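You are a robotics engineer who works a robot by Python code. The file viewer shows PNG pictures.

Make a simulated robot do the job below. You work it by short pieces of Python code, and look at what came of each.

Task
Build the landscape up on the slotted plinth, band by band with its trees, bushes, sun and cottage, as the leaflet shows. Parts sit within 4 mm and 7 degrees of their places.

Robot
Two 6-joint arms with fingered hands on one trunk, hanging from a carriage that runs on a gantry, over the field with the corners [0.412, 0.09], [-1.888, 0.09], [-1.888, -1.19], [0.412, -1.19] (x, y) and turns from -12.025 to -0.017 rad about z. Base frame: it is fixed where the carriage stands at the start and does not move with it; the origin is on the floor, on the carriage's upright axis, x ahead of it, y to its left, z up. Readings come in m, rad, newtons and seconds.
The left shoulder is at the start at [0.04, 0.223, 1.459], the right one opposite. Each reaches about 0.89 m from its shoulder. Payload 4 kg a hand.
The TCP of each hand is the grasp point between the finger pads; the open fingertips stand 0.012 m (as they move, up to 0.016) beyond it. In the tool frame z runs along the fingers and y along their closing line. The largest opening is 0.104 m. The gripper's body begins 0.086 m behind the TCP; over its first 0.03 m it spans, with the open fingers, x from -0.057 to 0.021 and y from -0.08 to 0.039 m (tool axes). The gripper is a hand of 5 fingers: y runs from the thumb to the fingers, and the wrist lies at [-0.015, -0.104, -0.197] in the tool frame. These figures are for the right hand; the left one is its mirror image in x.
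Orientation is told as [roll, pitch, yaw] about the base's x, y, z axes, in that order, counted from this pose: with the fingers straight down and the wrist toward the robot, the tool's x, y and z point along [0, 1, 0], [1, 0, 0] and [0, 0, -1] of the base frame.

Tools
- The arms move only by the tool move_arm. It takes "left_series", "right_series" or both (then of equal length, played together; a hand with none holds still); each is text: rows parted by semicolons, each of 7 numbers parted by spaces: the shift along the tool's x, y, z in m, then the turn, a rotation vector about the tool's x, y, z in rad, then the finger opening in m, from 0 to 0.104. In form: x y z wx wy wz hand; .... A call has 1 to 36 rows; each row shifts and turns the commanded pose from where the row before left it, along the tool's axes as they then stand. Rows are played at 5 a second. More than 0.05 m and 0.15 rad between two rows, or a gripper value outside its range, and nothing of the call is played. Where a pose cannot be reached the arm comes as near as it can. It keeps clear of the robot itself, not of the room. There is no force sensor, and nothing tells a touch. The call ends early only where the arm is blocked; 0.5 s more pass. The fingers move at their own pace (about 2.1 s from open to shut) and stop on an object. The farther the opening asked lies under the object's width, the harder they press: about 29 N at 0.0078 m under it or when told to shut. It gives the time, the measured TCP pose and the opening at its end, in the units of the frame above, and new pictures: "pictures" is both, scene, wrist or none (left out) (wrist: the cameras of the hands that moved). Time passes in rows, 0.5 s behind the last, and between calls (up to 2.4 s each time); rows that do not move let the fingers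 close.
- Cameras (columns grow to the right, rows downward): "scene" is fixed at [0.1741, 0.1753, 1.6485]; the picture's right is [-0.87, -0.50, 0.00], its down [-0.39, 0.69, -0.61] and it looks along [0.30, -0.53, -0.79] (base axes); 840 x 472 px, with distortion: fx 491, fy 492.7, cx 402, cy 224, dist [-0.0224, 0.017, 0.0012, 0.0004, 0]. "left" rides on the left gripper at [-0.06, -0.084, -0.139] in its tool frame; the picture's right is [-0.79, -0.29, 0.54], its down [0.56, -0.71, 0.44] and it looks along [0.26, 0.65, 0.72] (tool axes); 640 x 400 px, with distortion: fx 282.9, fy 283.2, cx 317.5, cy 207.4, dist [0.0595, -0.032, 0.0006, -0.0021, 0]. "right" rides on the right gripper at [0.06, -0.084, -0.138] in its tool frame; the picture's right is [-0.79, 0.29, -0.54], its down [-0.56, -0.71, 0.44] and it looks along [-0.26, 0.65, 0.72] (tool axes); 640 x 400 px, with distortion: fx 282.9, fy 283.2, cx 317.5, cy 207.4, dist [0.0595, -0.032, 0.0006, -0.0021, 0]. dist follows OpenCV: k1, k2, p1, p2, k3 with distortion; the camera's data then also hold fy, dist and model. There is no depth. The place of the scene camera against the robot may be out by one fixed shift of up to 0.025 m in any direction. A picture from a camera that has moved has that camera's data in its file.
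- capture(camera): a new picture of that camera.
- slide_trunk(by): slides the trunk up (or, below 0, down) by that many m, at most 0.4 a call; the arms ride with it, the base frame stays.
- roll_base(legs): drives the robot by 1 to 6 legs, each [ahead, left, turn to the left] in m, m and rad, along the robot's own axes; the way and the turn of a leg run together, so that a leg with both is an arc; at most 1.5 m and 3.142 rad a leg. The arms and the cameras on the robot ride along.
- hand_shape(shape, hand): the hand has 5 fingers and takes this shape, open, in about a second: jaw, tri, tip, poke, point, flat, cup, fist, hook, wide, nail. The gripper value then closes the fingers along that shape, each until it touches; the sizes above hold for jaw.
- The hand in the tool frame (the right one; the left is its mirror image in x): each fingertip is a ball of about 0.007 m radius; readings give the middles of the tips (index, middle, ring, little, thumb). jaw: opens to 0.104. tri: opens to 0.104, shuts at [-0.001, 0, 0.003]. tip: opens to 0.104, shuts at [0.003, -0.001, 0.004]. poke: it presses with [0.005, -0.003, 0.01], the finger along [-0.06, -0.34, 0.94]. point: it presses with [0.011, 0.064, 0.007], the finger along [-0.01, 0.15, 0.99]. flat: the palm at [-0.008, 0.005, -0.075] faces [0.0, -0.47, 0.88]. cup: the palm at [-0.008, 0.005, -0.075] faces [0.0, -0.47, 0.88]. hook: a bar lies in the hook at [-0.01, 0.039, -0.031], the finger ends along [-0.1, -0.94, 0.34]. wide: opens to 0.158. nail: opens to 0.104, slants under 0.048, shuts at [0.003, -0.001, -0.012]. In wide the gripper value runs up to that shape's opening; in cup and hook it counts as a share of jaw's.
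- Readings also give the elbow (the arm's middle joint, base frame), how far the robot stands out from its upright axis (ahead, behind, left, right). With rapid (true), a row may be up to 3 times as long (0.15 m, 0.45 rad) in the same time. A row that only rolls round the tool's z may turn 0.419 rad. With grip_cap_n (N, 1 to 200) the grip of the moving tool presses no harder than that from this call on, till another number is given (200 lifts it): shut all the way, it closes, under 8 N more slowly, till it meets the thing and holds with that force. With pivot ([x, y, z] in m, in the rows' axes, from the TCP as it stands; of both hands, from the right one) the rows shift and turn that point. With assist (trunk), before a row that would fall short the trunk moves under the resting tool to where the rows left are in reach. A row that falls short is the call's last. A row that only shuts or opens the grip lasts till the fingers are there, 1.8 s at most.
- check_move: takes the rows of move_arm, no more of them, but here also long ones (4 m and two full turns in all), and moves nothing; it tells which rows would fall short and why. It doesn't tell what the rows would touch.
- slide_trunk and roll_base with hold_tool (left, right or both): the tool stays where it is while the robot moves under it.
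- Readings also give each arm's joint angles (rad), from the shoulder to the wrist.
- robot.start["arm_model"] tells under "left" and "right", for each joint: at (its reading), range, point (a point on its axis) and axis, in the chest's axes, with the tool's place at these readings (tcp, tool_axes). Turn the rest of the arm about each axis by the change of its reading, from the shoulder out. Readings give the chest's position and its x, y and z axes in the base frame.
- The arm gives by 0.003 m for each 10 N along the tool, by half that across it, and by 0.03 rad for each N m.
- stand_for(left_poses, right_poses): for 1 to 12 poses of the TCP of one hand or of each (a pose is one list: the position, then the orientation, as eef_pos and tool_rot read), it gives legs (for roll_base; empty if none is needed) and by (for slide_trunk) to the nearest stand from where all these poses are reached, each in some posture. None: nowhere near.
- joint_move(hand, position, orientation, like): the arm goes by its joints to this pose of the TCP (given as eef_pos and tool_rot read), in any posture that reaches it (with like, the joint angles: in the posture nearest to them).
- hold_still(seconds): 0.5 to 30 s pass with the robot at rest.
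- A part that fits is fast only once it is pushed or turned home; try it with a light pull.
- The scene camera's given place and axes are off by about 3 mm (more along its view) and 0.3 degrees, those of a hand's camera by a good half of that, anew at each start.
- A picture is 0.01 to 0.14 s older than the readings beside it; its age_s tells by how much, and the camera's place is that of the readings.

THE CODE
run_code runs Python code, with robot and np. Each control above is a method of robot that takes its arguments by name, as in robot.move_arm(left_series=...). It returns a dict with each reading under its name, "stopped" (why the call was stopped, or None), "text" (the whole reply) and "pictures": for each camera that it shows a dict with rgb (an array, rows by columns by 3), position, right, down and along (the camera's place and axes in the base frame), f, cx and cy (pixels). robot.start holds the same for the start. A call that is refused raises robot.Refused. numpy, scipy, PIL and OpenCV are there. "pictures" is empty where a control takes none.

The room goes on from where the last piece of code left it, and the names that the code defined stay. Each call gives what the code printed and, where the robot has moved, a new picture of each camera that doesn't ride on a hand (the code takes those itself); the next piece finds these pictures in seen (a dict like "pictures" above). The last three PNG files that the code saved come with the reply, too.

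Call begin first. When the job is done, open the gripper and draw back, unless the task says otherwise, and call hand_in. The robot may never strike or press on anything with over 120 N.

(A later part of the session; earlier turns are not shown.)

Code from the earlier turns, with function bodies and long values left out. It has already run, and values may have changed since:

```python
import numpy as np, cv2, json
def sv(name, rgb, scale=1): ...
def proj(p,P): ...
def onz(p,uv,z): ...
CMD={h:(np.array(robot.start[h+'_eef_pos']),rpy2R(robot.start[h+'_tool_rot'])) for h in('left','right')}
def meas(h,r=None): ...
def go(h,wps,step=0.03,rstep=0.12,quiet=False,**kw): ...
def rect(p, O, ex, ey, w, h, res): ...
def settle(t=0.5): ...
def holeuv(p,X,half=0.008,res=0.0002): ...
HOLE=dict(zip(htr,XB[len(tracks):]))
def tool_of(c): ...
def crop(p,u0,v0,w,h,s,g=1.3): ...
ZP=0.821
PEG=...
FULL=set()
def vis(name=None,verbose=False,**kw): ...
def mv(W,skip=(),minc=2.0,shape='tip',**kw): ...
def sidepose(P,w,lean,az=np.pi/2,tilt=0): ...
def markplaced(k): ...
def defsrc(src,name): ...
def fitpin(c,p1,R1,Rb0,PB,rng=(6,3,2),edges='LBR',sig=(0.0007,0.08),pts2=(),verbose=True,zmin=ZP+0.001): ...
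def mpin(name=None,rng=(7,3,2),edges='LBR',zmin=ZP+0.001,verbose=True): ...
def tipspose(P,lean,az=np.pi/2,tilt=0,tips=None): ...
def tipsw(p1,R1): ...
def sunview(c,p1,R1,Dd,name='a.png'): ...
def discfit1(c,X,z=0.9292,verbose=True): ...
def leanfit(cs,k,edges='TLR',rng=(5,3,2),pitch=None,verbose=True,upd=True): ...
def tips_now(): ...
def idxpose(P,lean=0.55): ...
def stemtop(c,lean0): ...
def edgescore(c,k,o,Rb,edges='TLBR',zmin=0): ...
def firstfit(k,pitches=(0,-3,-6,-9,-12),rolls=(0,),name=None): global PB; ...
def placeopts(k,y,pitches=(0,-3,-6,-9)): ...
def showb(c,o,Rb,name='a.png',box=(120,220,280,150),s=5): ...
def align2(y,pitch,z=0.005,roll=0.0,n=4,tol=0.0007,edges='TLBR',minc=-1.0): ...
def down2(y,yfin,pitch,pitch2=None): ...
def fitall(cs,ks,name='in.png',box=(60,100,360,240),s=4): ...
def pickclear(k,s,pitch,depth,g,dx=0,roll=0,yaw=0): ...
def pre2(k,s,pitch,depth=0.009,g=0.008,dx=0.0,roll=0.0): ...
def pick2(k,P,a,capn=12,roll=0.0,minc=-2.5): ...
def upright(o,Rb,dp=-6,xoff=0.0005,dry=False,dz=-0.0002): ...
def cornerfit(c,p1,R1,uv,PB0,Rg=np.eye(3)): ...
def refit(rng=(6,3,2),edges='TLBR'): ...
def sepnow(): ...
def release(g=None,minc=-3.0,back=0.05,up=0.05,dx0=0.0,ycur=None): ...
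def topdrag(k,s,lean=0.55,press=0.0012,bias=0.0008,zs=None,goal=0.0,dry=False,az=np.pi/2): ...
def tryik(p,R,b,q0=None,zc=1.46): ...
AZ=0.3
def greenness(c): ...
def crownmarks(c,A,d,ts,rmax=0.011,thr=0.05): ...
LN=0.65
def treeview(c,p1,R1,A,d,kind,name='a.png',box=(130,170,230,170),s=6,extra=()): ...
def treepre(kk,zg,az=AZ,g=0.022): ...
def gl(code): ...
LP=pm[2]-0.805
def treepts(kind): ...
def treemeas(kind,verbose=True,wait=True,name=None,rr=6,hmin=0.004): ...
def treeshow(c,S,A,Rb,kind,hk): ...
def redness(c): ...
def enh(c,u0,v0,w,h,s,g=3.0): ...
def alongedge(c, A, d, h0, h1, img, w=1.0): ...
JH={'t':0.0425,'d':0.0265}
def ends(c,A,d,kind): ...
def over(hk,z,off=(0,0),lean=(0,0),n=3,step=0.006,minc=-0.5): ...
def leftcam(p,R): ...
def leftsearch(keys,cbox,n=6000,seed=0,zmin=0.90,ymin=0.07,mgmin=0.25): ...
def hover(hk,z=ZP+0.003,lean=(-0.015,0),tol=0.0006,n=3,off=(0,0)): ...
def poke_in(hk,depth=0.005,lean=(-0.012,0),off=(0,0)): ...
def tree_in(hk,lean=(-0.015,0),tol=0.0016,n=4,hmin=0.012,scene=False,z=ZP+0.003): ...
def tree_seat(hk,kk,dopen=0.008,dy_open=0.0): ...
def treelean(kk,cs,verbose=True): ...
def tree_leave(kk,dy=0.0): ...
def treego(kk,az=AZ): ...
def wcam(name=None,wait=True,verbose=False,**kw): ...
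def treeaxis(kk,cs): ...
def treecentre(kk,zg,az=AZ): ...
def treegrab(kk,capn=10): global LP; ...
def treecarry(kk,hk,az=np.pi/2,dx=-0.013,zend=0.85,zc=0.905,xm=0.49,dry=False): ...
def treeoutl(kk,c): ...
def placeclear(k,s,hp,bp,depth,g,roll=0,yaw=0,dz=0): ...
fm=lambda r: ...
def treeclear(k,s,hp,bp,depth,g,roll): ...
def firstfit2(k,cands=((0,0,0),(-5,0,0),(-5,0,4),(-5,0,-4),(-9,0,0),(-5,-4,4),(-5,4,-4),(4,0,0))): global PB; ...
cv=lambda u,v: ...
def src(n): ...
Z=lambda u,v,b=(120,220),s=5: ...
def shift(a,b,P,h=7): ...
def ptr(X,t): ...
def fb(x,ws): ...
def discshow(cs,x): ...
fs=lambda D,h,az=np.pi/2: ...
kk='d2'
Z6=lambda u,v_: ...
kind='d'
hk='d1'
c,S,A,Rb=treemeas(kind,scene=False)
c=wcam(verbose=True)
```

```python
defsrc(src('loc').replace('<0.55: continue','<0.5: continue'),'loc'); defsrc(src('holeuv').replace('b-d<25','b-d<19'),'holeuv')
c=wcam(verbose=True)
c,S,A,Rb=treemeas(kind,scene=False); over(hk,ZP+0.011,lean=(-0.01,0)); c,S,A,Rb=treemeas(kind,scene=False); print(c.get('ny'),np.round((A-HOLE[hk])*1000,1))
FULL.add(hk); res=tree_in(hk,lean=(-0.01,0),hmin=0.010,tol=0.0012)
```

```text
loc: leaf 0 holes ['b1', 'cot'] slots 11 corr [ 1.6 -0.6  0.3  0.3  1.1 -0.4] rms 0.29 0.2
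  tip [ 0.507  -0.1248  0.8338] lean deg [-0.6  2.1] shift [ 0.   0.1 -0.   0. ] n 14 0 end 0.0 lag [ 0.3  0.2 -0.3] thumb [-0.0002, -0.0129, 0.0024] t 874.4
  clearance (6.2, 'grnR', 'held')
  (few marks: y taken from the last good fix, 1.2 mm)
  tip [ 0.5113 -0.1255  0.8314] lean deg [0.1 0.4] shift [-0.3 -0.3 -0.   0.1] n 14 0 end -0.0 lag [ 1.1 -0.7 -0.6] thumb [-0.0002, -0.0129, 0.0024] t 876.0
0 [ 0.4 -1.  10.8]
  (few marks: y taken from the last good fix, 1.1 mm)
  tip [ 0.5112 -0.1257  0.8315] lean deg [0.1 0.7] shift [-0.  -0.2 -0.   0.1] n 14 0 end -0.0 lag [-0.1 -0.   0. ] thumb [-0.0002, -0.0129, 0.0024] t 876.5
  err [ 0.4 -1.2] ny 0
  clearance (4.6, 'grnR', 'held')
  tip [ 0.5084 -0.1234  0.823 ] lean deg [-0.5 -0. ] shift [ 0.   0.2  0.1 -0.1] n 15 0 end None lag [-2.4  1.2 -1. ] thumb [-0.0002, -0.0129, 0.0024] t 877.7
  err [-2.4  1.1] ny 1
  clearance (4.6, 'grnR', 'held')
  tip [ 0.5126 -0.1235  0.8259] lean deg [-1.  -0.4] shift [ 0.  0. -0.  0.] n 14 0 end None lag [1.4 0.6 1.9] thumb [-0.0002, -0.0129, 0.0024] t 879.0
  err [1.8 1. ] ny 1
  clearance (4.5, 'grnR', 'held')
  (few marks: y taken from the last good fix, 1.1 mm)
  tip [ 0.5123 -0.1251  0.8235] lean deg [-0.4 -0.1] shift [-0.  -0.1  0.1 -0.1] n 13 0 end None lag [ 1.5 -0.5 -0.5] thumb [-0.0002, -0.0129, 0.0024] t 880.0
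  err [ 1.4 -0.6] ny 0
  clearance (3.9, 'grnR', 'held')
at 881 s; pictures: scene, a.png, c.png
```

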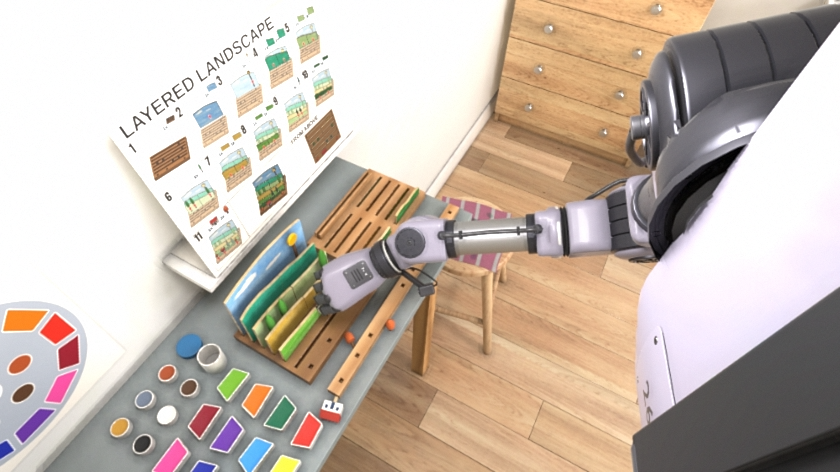

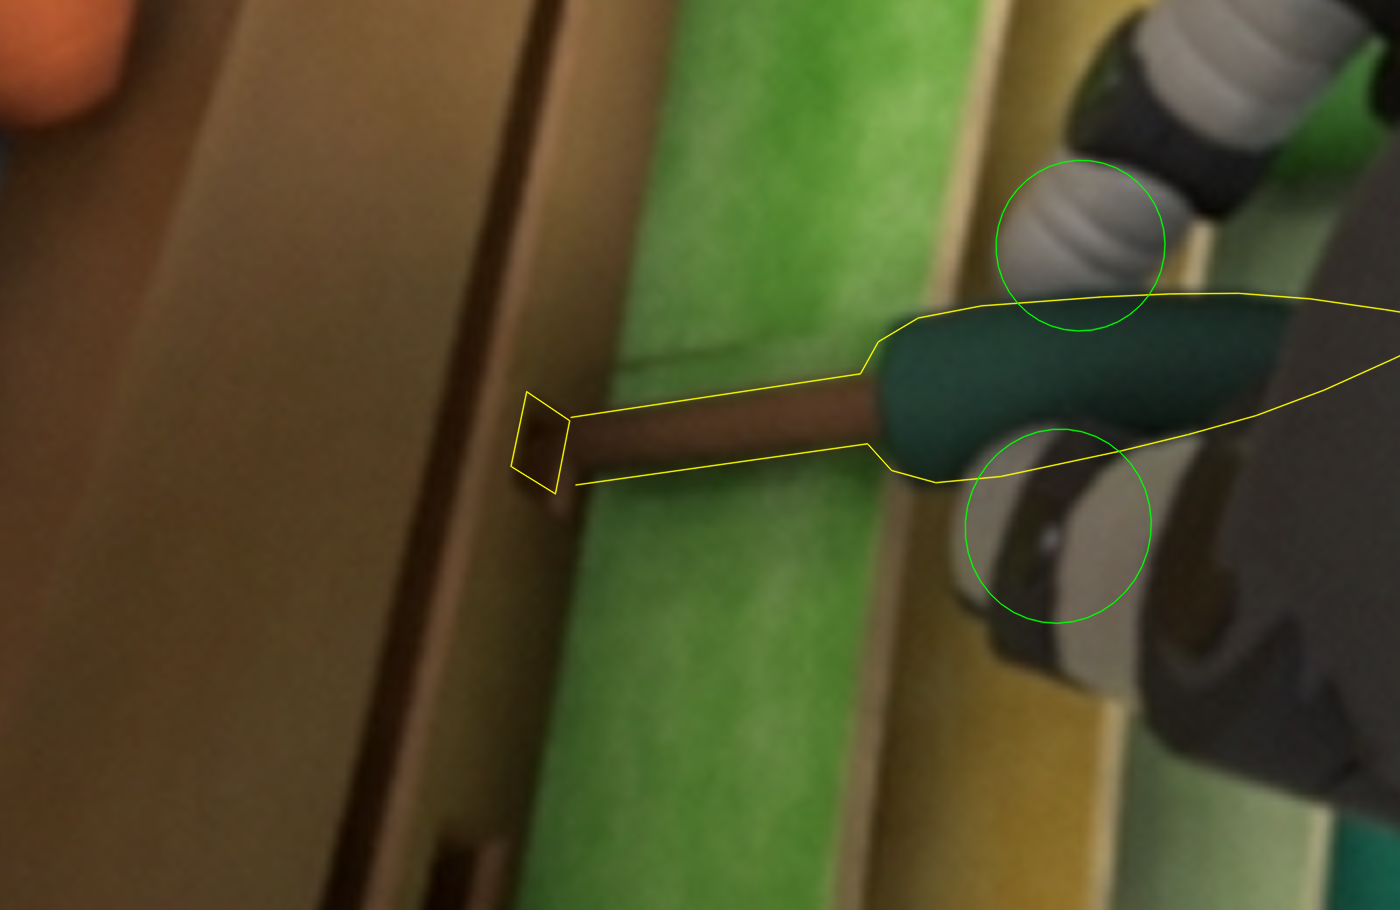

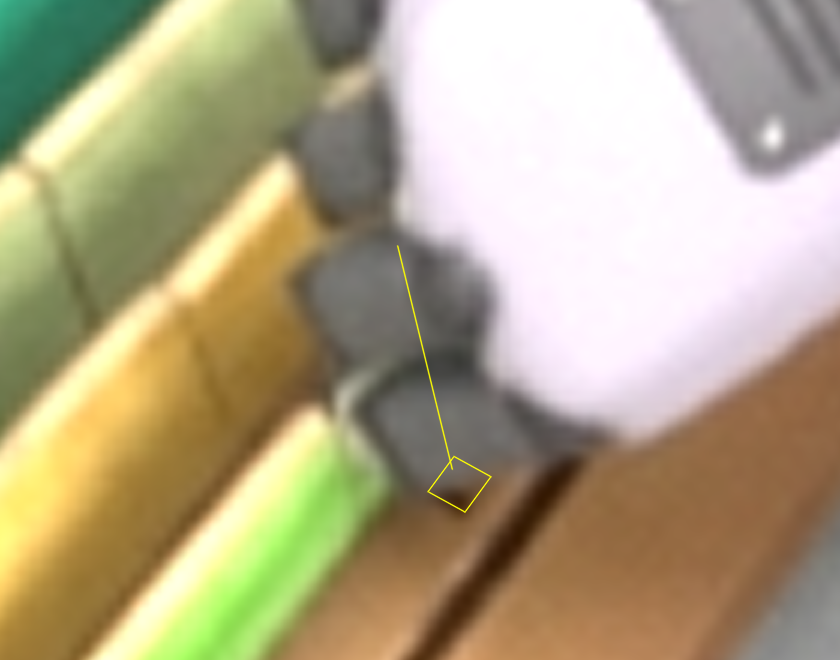

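```python
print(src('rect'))
over(hk,ZP+0.012,lean=(-0.01,0),off=(-0.002,0)); settle(0.5)
cR=wcam('refd',verbose=True); print(tool_of(cR)[0]-meas('right')[0])
def rectz(c_,x0,x1,y0,y1,z,res=0.0002,g=2.0):
    im=rect(c_,[x1,y1,z],[0,-1,0],[-1,0,0],y1-y0,x1-x0,res); return np.clip(im.astype('f4')*g,0,255).astype('u1')
ims=[]
for h_ in ('b1','cot','d1','d2'):
    H_=HOLE[h_]; im=rectz(cR,H_[0]-0.01,H_[0]+0.01,H_[1]-0.01,H_[1]+0.01,0.821,0.00006,2.5).copy(); n_=im.shape[0]
    for r_,col in ((0.0029,(0,255,255)),(0.0041,(255,255,0))):
        a_=int(round((0.01-r_)/0.00006)); b_=int(round((0.01+r_)/0.00006)); cv2.rectangle(im,(a_,a_),(b_,b_),col,1)
    ims.append(im[:330,:330])
sv('a.png',np.hstack(ims)); sv('b.png',rectz(cR,0.40,0.53,-0.2,0.0,0.817,0.00015,1.3))
```

```text
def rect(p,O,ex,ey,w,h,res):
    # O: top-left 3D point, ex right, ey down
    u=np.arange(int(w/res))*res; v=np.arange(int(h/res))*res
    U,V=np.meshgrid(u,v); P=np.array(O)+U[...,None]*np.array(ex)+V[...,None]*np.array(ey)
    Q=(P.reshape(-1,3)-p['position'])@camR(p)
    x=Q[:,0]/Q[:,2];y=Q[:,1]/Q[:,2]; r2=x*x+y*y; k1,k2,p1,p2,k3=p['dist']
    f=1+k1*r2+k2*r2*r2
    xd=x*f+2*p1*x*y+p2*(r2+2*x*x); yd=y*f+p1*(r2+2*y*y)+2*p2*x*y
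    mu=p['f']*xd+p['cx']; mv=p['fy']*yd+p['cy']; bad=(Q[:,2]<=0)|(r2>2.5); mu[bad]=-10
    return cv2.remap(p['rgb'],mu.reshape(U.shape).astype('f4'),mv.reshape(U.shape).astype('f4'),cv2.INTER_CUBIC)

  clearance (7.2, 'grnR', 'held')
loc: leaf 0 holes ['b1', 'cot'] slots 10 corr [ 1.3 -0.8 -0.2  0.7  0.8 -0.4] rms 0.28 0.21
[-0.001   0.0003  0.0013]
at 883 s; pictures: scene, a.png, b.png
```

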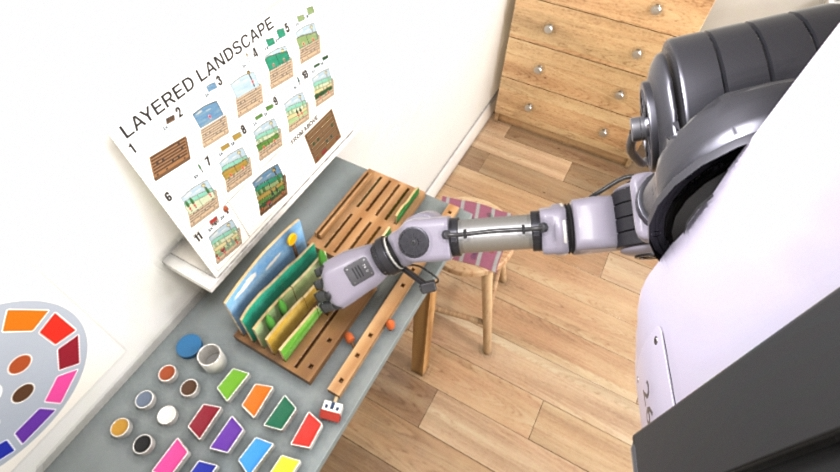

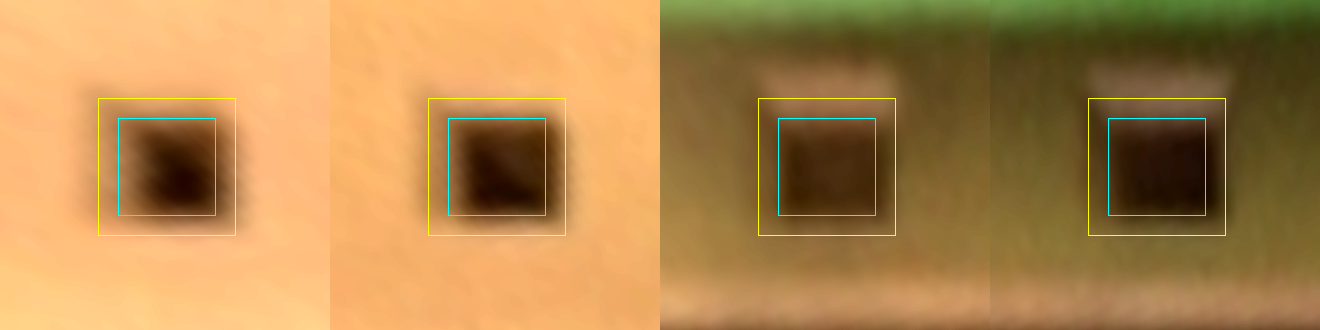

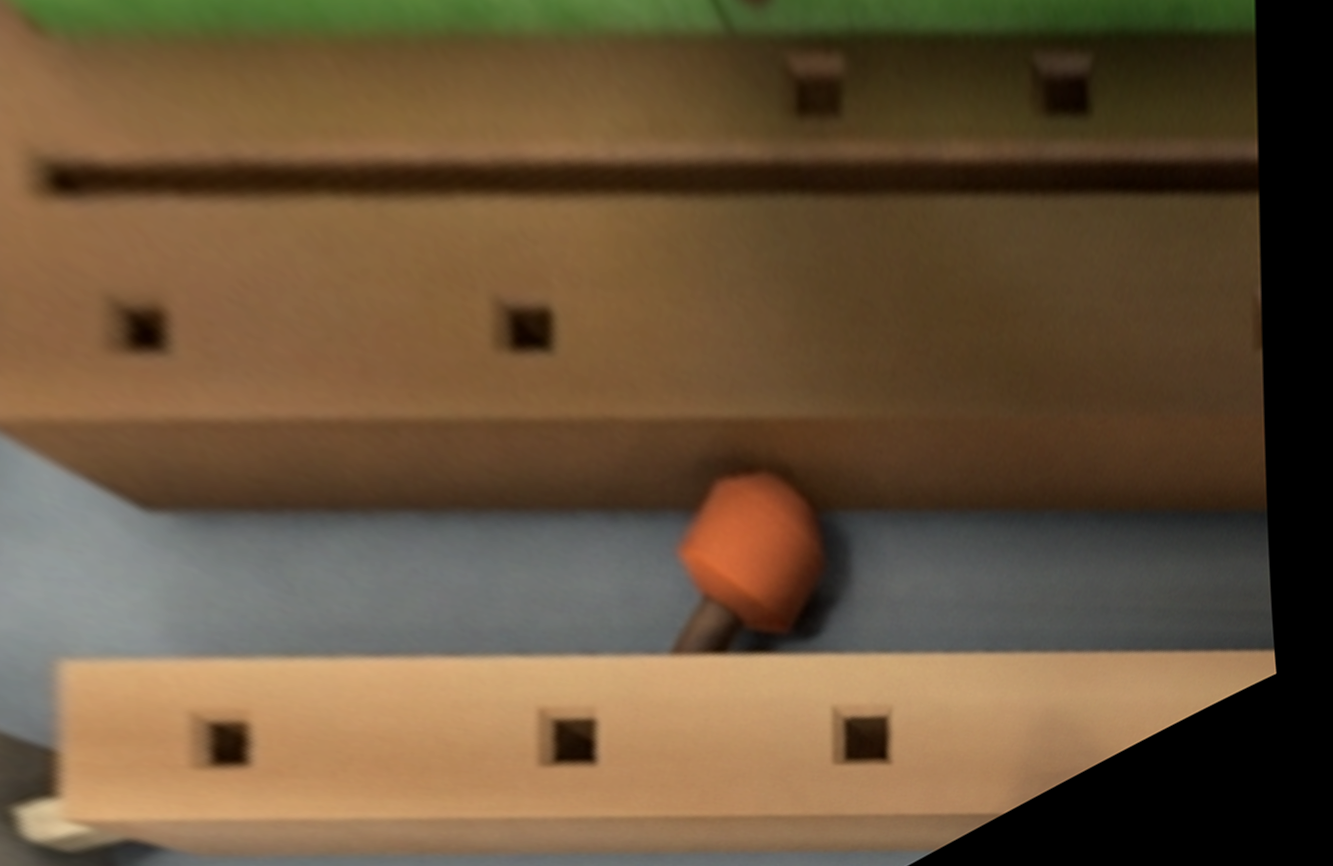

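```python
defsrc('''
def patch(c_,X,h,res=0.0002):
    im=rect(c_,[X[0]+h,X[1]+h,X[2]],[0,-1,0],[-1,0,0],2*h+res/2,2*h+res/2,res); return np.log(im.astype('f4').mean(2)+6)
def setref(c_,pts,h=0.0064):
    REF[0]=dict(pos=c_['position'].copy(),along=c_['along'].copy(),F=[(np.array(X),patch(c_,X,h)) for X in pts],h=h)
def locref(q,verbose=False):
    r=REF[0]; X=[];U=[]; sc_=[]
    for P,T in r['F']:
        u=proj(q,P)[0]
        if not(14<u[0]<626 and 14<u[1]<386) or HM[int(u[1]),int(u[0])]: continue
        s=subpix(cv2.matchTemplate(patch(q,P,r['h']+0.004),T,cv2.TM_CCOEFF_NORMED))
        if s and s[2]>0.85: X.append(P); U.append(proj(q,P+[-(s[1]-20)*0.0002,-(s[0]-20)*0.0002,0])[0]); sc_.append(round(float(s[2]),2))
    if len(X)<3: return None
    X=np.array(X);U=np.array(U)
    f=lambda x: np.r_[(proj(corr(q,x[:3],x[3:]),X)-U).ravel()/0.15,x[:3]/0.0012,x[3:]/0.002]
    s=least_squares(f,np.zeros(6),x_scale=1e-3,loss='soft_l1',f_scale=2.0)
    if verbose: print('locref',len(X),sc_,'corr',np.round(s.x*1000,1),'rms',(0.15*np.sqrt((s.fun[:-6]**2).mean())).round(2))
    out=corr(q,s.x[:3],s.x[3:]); out['ny']=len(X); return out
def wcam(name=None,wait=True,verbose=False,**kw):
    if wait: settle(0.5)
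    pe,Re=meas('right'); raw=cap('right'); c=loc(raw,eef=(pe,Re),verbose=verbose,**kw)
    if REF[0] is not None and np.linalg.norm(c['position']-REF[0]['pos'])<0.06 and c['along']@REF[0]['along']>0.95:
        c2=locref(c,verbose)
        if c2 is None: print('  (reference marks lost)')
        else: c=c2
    d=tool_of(c)[0]-pe
    if c.get('ny',0)>=2 or OFFS[0] is None: OFFS[0]=(d,pe)
    elif np.linalg.norm(pe-OFFS[0][1])<0.08:
        dy=OFFS[0][0][1]-d[1]
        if c.get('ny',0)==0 or abs(dy)>0.0012: print('  (few marks: y taken from the last good fix, %.1f mm)'%(dy*1000)); c['position']=c['position']+[0,dy,0]
    else: print('  (few marks and no near fix)')
    if name: C[name]=c
    return c
''','locref')
REF=[None]
cRc=dict(cR); cRc['position']=cR['position']+[-0.0005,0,-0.0003]
SH=[[0.53-740*0.00015-0.0009,-223*0.00015,0.817],[0.53-738*0.00015-0.0009,-568*0.00015,0.817],[0.53-735*0.00015-0.0009,-862*0.00015,0.817]]
setref(cRc,SH+[[*HOLE[h_][:2],0.821] for h_ in ('b1','cot','d2')]+[[0.499,-0.0125,0.821]])
for i in range(3):
    c=wcam(verbose=True); print(tool_of(c)[0],tool_of(c)[0]-meas('right')[0])
c,S,A,Rb=treemeas(kind,scene=False)
```

```text
loc: leaf 0 holes ['b1', 'cot'] slots 11 corr [ 1.3 -0.8 -0.1  0.7  0.8 -0.5] rms 0.29 0.19
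locref 7 [1.0, 1.0, 1.0, 1.0, 1.0, 0.99, 1.0] corr [-0.4 -0.2 -0.4  0.  -0.2  0.1] rms 0.02
[ 0.5068 -0.1248  0.886 ] [-0.0015  0.0003  0.001 ]
loc: leaf 0 holes ['b1', 'cot'] slots 10 corr [ 1.2 -0.8  0.   0.6  0.8 -0.4] rms 0.3 0.2
locref 7 [1.0, 1.0, 1.0, 1.0, 1.0, 0.99, 1.0] corr [-0.4 -0.2 -0.4  0.2 -0.1  0. ] rms 0.04
[ 0.5068 -0.1248  0.886 ] [-0.0014  0.0003  0.001 ]
loc: leaf 0 holes ['b1', 'cot'] slots 10 corr [ 1.2 -0.9 -0.1  0.7  0.8 -0.4] rms 0.3 0.2
locref 7 [1.0, 1.0, 1.0, 1.0, 1.0, 0.99, 1.0] corr [-0.4 -0.2 -0.4  0.1 -0.1  0.1] rms 0.04
[ 0.5068 -0.1249  0.886 ] [-0.0015  0.0002  0.001 ]
  tip [ 0.5067 -0.1241  0.8333] lean deg [-0.8 -1.2] shift [-0.1  0.1 -0.4 -0.8] n 14 0 end -0.0 lag [-1.9  0.2  0.3] thumb [0.0, -0.013, 0.0031] t 884.8
at 885 s; pictures: scene
```

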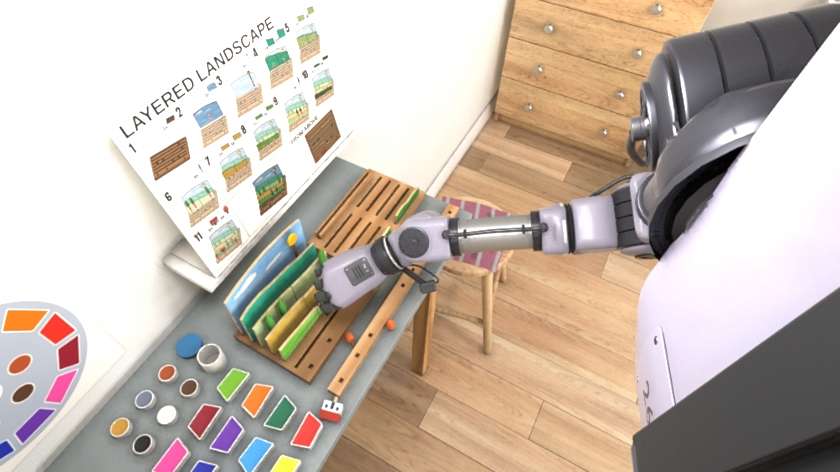

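```python
over(hk,ZP+0.010,lean=(-0.01,0)); c,S,A,Rb=treemeas(kind,scene=False); print(c.get('ny'),np.round((A-HOLE[hk])*1000,1))
res=tree_in(hk,lean=(-0.01,0),hmin=0.010,tol=0.001)
```

```text
clearance (6.2, 'grnR', 'held')
  tip [ 0.5106 -0.1252  0.8311] lean deg [-0.4  0.2] shift [-0.3 -0.1 -0.   0. ] n 14 0 end -0.0 lag [-0.2 -0.5  0.1] thumb [0.0, -0.013, 0.0031] t 886.2
7 [-0.3 -0.6 10.4]
  tip [ 0.5106 -0.1254  0.8311] lean deg [-0.5  0.5] shift [ 0.  -0.2 -0.   0.1] n 14 0 end 0.1 lag [-0. -0. -0.] thumb [0.0, -0.013, 0.0031] t 886.7
  err [-0.3 -0.9] ny 7
  clearance (4.6, 'grnR', 'held')
  tip [ 0.5103 -0.1251  0.8233] lean deg [-0.5  0.2] shift [-0.   0.1  0.  -0.1] n 13 0 end None lag [-0.5 -0.2 -0.7] thumb [0.0, -0.013, 0.0031] t 888.0
  err [-0.5 -0.5] ny 7
lag [0.7 0.2 0.1] tip [ 0.5115 -0.1243  0.8171] junction moved px [-0.  0.] [ 0.     -0.013   0.0031]
at 890 s; pictures: scene, a.png, c.png
```

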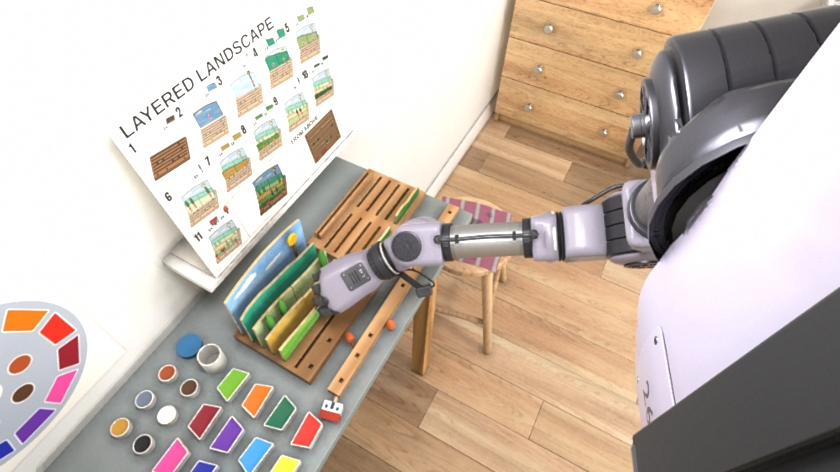

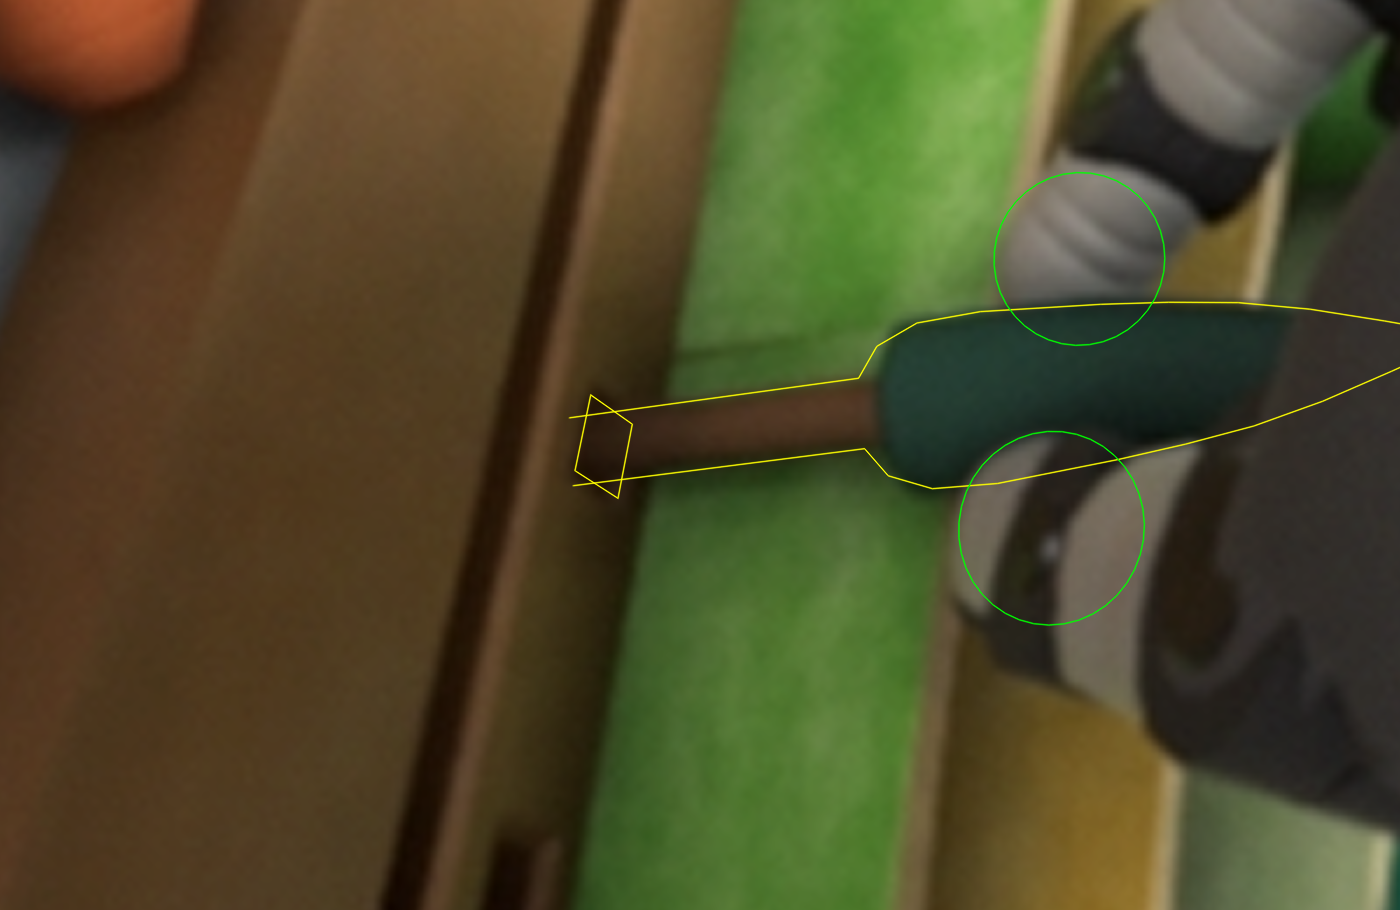

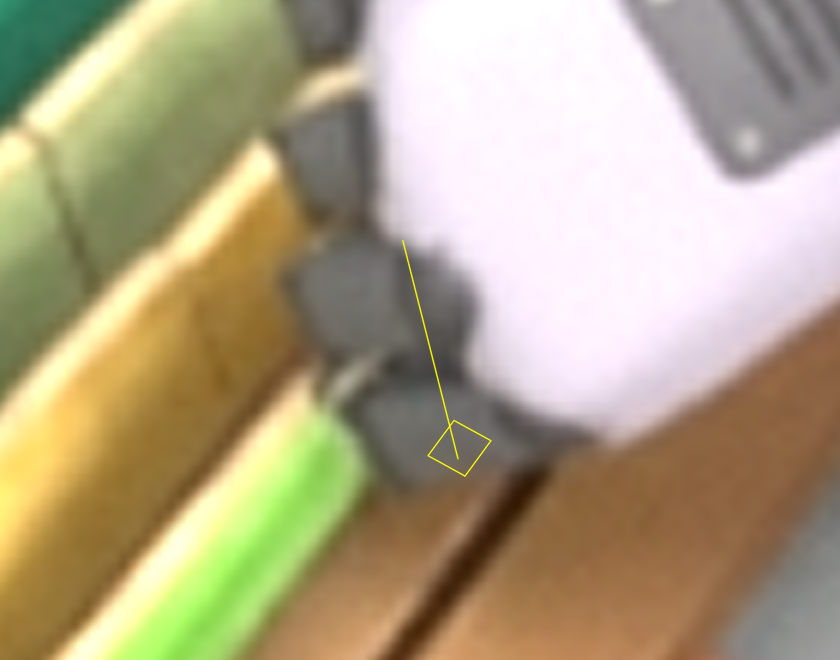

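```python
c=tree_seat(hk,kk,gopen=0.0195)
```

```text
move [-0.3 -0.4 -8.4]
lag [ 0.4 -0.5 -0. ] pinch off [ 0.4 -0.5]
sep 0.0239 -> 0.0349 tips [[ 0.5122 -0.107   0.8579]
 [ 0.5109 -0.1417  0.8548]]
at 895 s; pictures: scene, a.png
```

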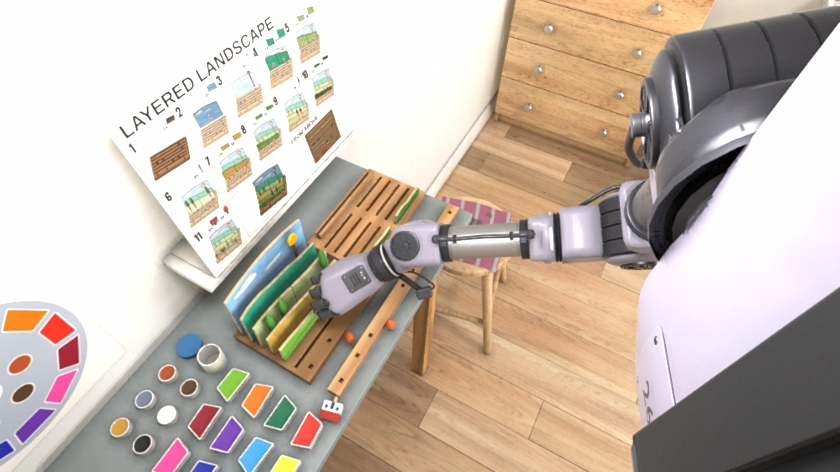

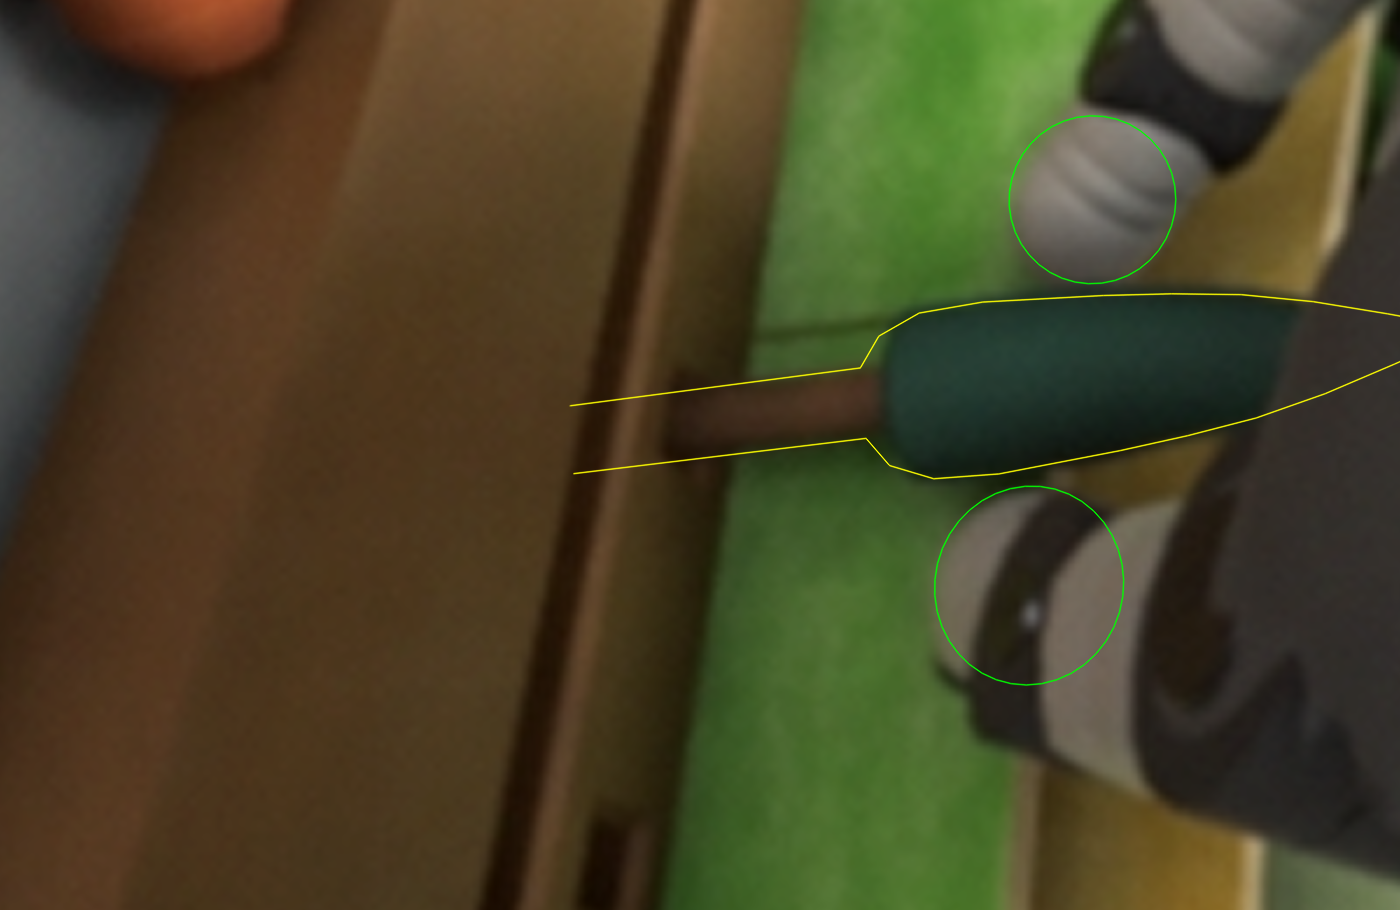

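```python
c=tree_leave(kk)
kk='d1'; v=PEG[kk]; v['pos']=v['pos']+[0.0002,-0.0004]; p,R=CMD['right']
W=[sidepose(np.array([0.455,-0.13,0.93]),0.013,LN,az=1.2)+(0.0225,),sidepose(np.array([0.455,-0.17,0.935]),0.013,LN,az=0.6),sidepose(np.array([0.44,-0.25,0.935]),0.013,LN,az=AZ),sidepose(np.array([*v['pos'],0.925]),0.013,LN,az=AZ),sidepose(np.array([*v['pos'],0.906]),0.013,LN,az=AZ)]
mv(W,step=0.02,quiet=True); P,w=treepre(kk,0.853,g=0.0225)
```

```text
path clearance (6.3, 'grnR', 'thumb0')
d2 lean deg [2.  0.7] n [3, 5]
path clearance (18.9, 'd1', 'thumb0')
d1 shift mm [-2.1  1.6] 8
path clearance (2.6, 'd1', 'middle1')
 servo 0 err mm [ 1.5 -0.  -0.4] mrad [-3.5 -5.7 -1.2]
 servo 1 err mm [ 1.5 -0.1 -0.4] mrad [-3.6 -5.7 -1.1]
 servo 2 err mm [-1.7  1.   0.2] mrad [-2.9 -4.8 -1.8]
tips [[ 0.4362 -0.3268  0.8542]
 [ 0.3995 -0.3351  0.852 ]] axis from mid: along 1.4 across 1.1
at 909 s; pictures: scene, a.png
```

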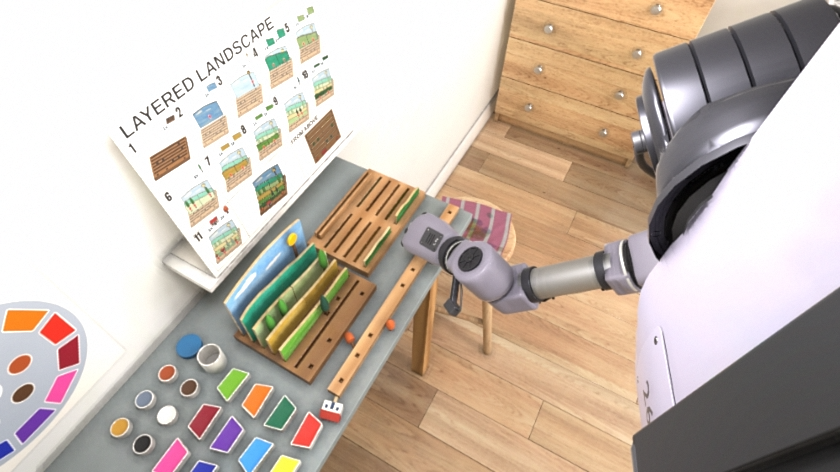

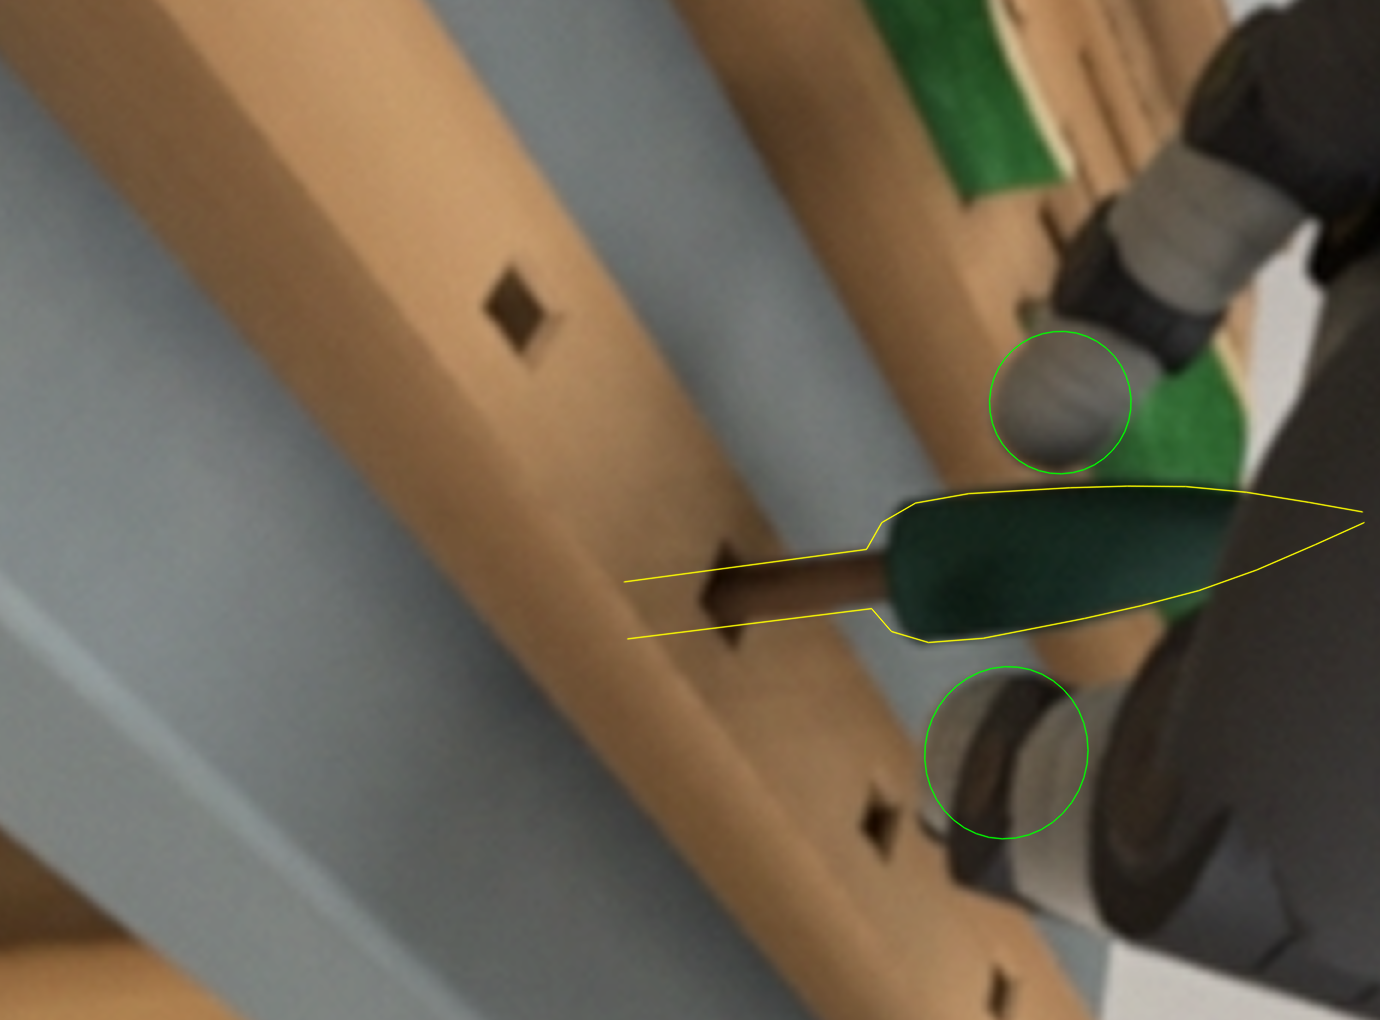

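```python
c=wcam(verbose=True); A1,A2=onz(c,Z6(726,536),0.817),onz(c,Z6(734,652),0.817); print((A1+A2)/2,PEG[kk]['pos'],onz(c,Z6(521,315),0.817))
PEG[kk]['pos']=(A1+A2)[:2]/2
p1,R1=tool_of(c); CMD['right']=(p1,R1); tw=tipsw(p1,R1); d=np.r_[PEG[kk]['pos']-tw.mean(0)[:2],0]; print(d)
go('right',[(p1+d,None,None,3)],quiet=True); c,(p1,R1)=vis(); CMD['right']=(p1,R1); tw=tipsw(p1,R1); print('off',PEG[kk]['pos']-tw.mean(0)[:2],treeaxis(kk,[c])); treeview(c,p1,R1,np.array([*PEG[kk]['pos'],0.805]),np.array([0,0,1.]),'d')
```

```text
loc: leaf 13 holes [] slots 0 corr [ 0.9 -0.1  0.8 -0.5  0.1  0.2] rms 0.1 None
[ 0.4205 -0.3323  0.817 ] [ 0.4194 -0.3317] [ 0.4191 -0.2904  0.817 ]
[ 0.0027 -0.0015  0.    ]
d1 shift mm [ 1.1 -1.3] 1
off [-0.0008  0.0008] [ 0.4217 -0.3336]
at 911 s; pictures: scene, a.png
```

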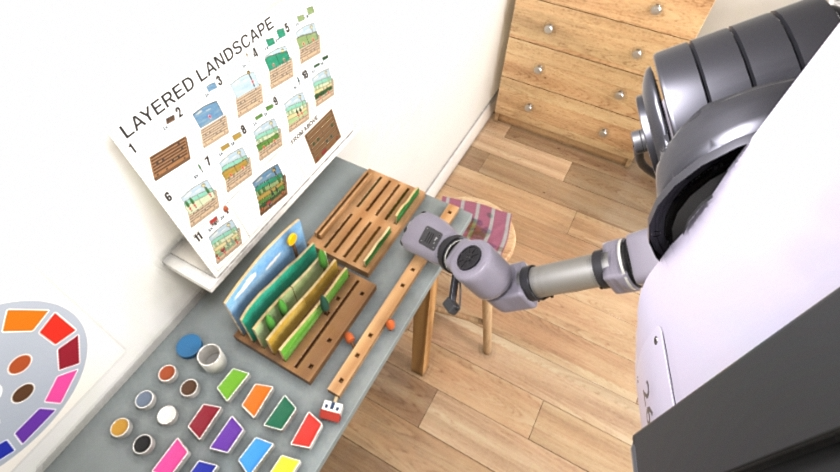

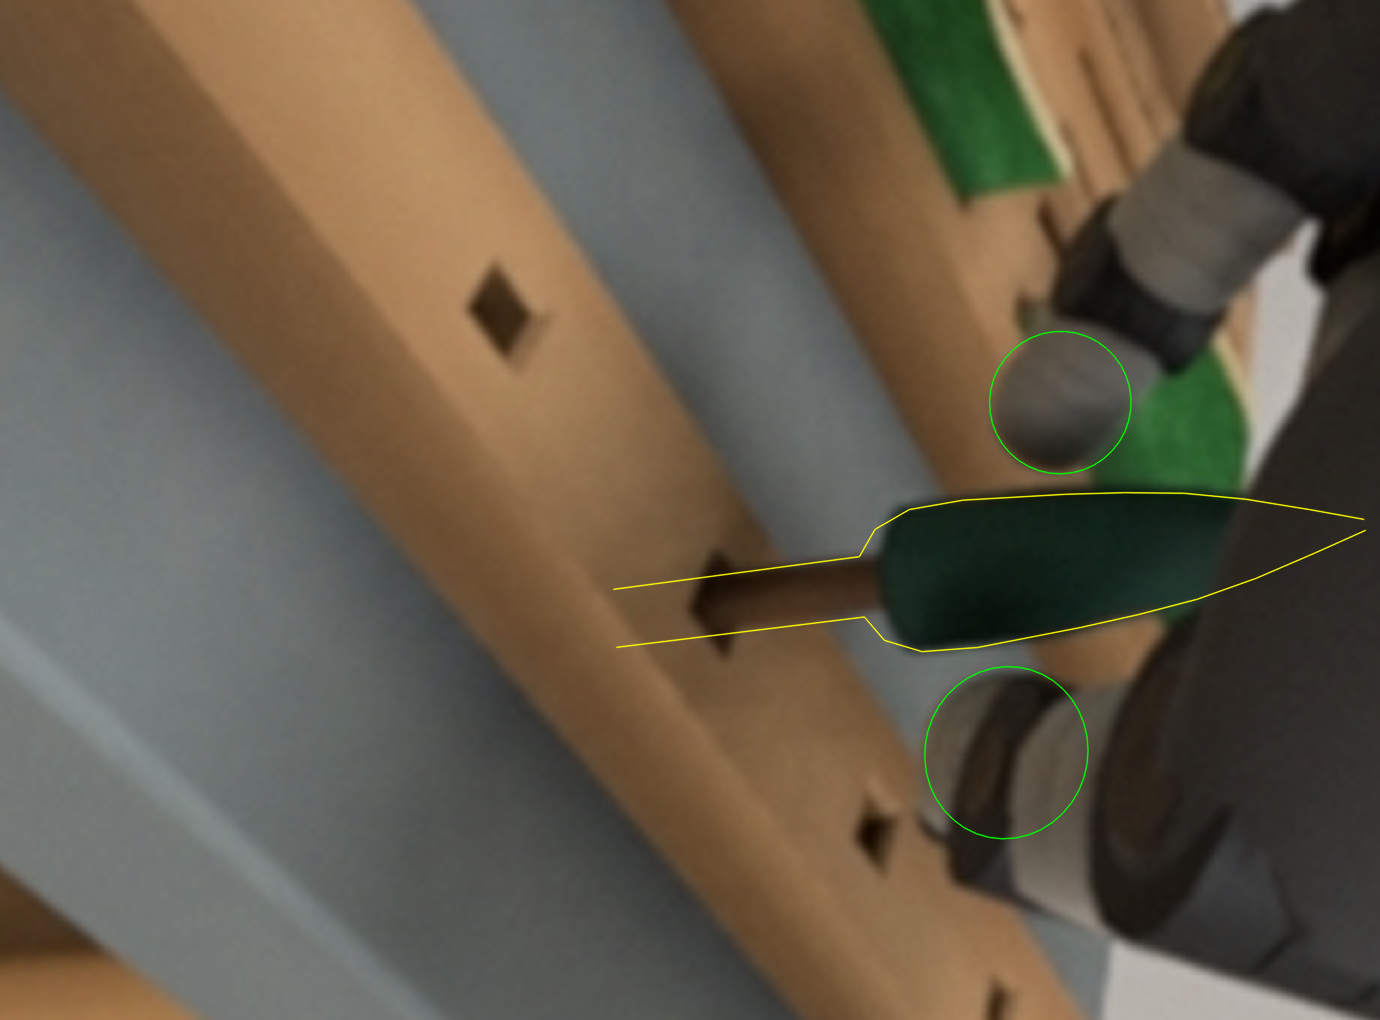

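```python
PEG[kk]['pos']=np.array([0.4213,-0.3332]); p,R=CMD['right']; go('right',[(p+[0.0007,0,0],None,None,2)],quiet=True); treegrab(kk,capn=10); print(LP)
c,S,A,Rb=treemeas(kind,scene=False); hk='d2'
defsrc('''
def treecarry2(kk,hk,zend=0.834,dx=-0.004,az=np.pi/2,dry=False):
    kind=PEG[kk]['kind']; PEG[kk]['pos']=None; HP[0]=treepts(kind); p,R=CMD['right']; o,Rb=heldworld(p,R); H=HOLE[hk]
    Rt=alignrot(Rb[:,2],np.array([0,0,1.]))@Rb; R2=Rz(az-AZ)@Rt
    W=[(p+[0,0,0.87-o[2]],None),toolfor([0.45,-0.19,0.88],Rt),toolfor([0.465,-0.13,0.875],Rz((az-AZ)*0.5)@Rt),toolfor([0.472,-0.14,0.865],R2),toolfor([0.485,H[1],0.852],R2),toolfor([H[0]+dx,H[1],zend],R2)]
    if dry: print(pathclear(W)); chk('right',W); return
    mv(W,step=0.015,rstep=0.08,minc=1.5,quiet=True); return kind
''','treecarry2')
treecarry2(kk,hk,dry=True)
```

```text
closed 0.0121 0.024 pinch off [0.2 0.2]
lifted 0.0247
0.04799982725205987
  tip [ 0.42   -0.3338  0.8369] lean deg [0.3 0.2] shift [-0.4 -0.1 -0.4 -0.2] n 10 0 end -0.0 lag [ 0. -0. -0.] thumb [0.0, -0.0132, 0.0024] t 916.8
(9.9, 'grnR', 'held')
every row is in reach
right fingertips at the last pose, as now bent (base frame): [[0.505, -0.15, 0.882], [0.476, -0.17, 0.938], [0.484, -0.177, 0.953], [0.493, -0.184, 0.966], [0.503, -0.175, 0.882]]
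at 917 s; pictures: scene, b.png
```

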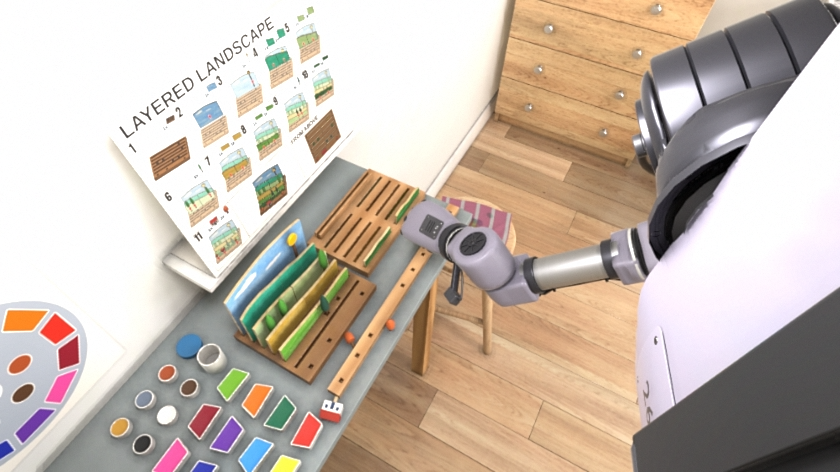

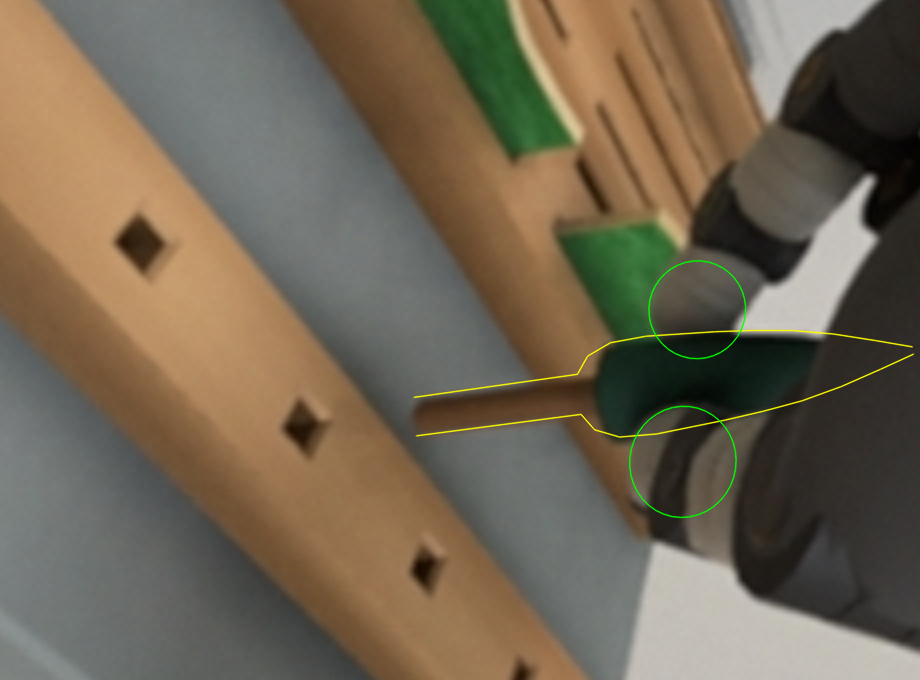

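```python
treecarry2(kk,hk); REF[0]['F']=[f_ for f_ in REF[0]['F'] if np.linalg.norm(f_[0][:2]-HOLE['d2'][:2])>0.001]
c=wcam(verbose=True); c,S,A,Rb=treemeas(kind,scene=False); treeshow(c,S,A,Rb,kind,hk); print(c.get('ny'))
e_=ends(c,A,Rb[:,2],'d'); print('junction',(e_[3]-proj(c,A+Rb[:,2]*JH['d'])[0])@e_[6])
H_=HOLE[hk]; im=rectz(c,H_[0]-0.01,H_[0]+0.01,H_[1]-0.01,H_[1]+0.01,0.821,0.00006,2.5).copy()
for r_,col in ((0.0029,(0,255,255)),(0.0041,(255,255,0))):
    a_=int(round((0.01-r_)/0.00006)); b_=int(round((0.01+r_)/0.00006)); cv2.rectangle(im,(a_,a_),(b_,b_),col,1)
sv('c.png',im)
```

```text
path clearance (9.9, 'grnR', 'held')
loc: leaf 0 holes ['cot', 'b2'] slots 15 corr [ 0.8 -0.5  0.6 -0.1  1.1  0.3] rms 1.12 0.11
locref 6 [0.99, 0.99, 0.99, 0.99, 0.99, 1.0] corr [-1.  -0.4  0.5  0.6  1.   0.1] rms 0.1
  tip [ 0.5063 -0.1581  0.8341] lean deg [-1.  -0.5] shift [ 0.9 -0.2 -0.1 -0.5] n 14 0 end 0.0 lag [-1.4  2.2  0.1] thumb [0.0, -0.0132, 0.0024] t 925.0
6
junction 2.7627900621389596
at 925 s; pictures: scene, a.png, c.png
```

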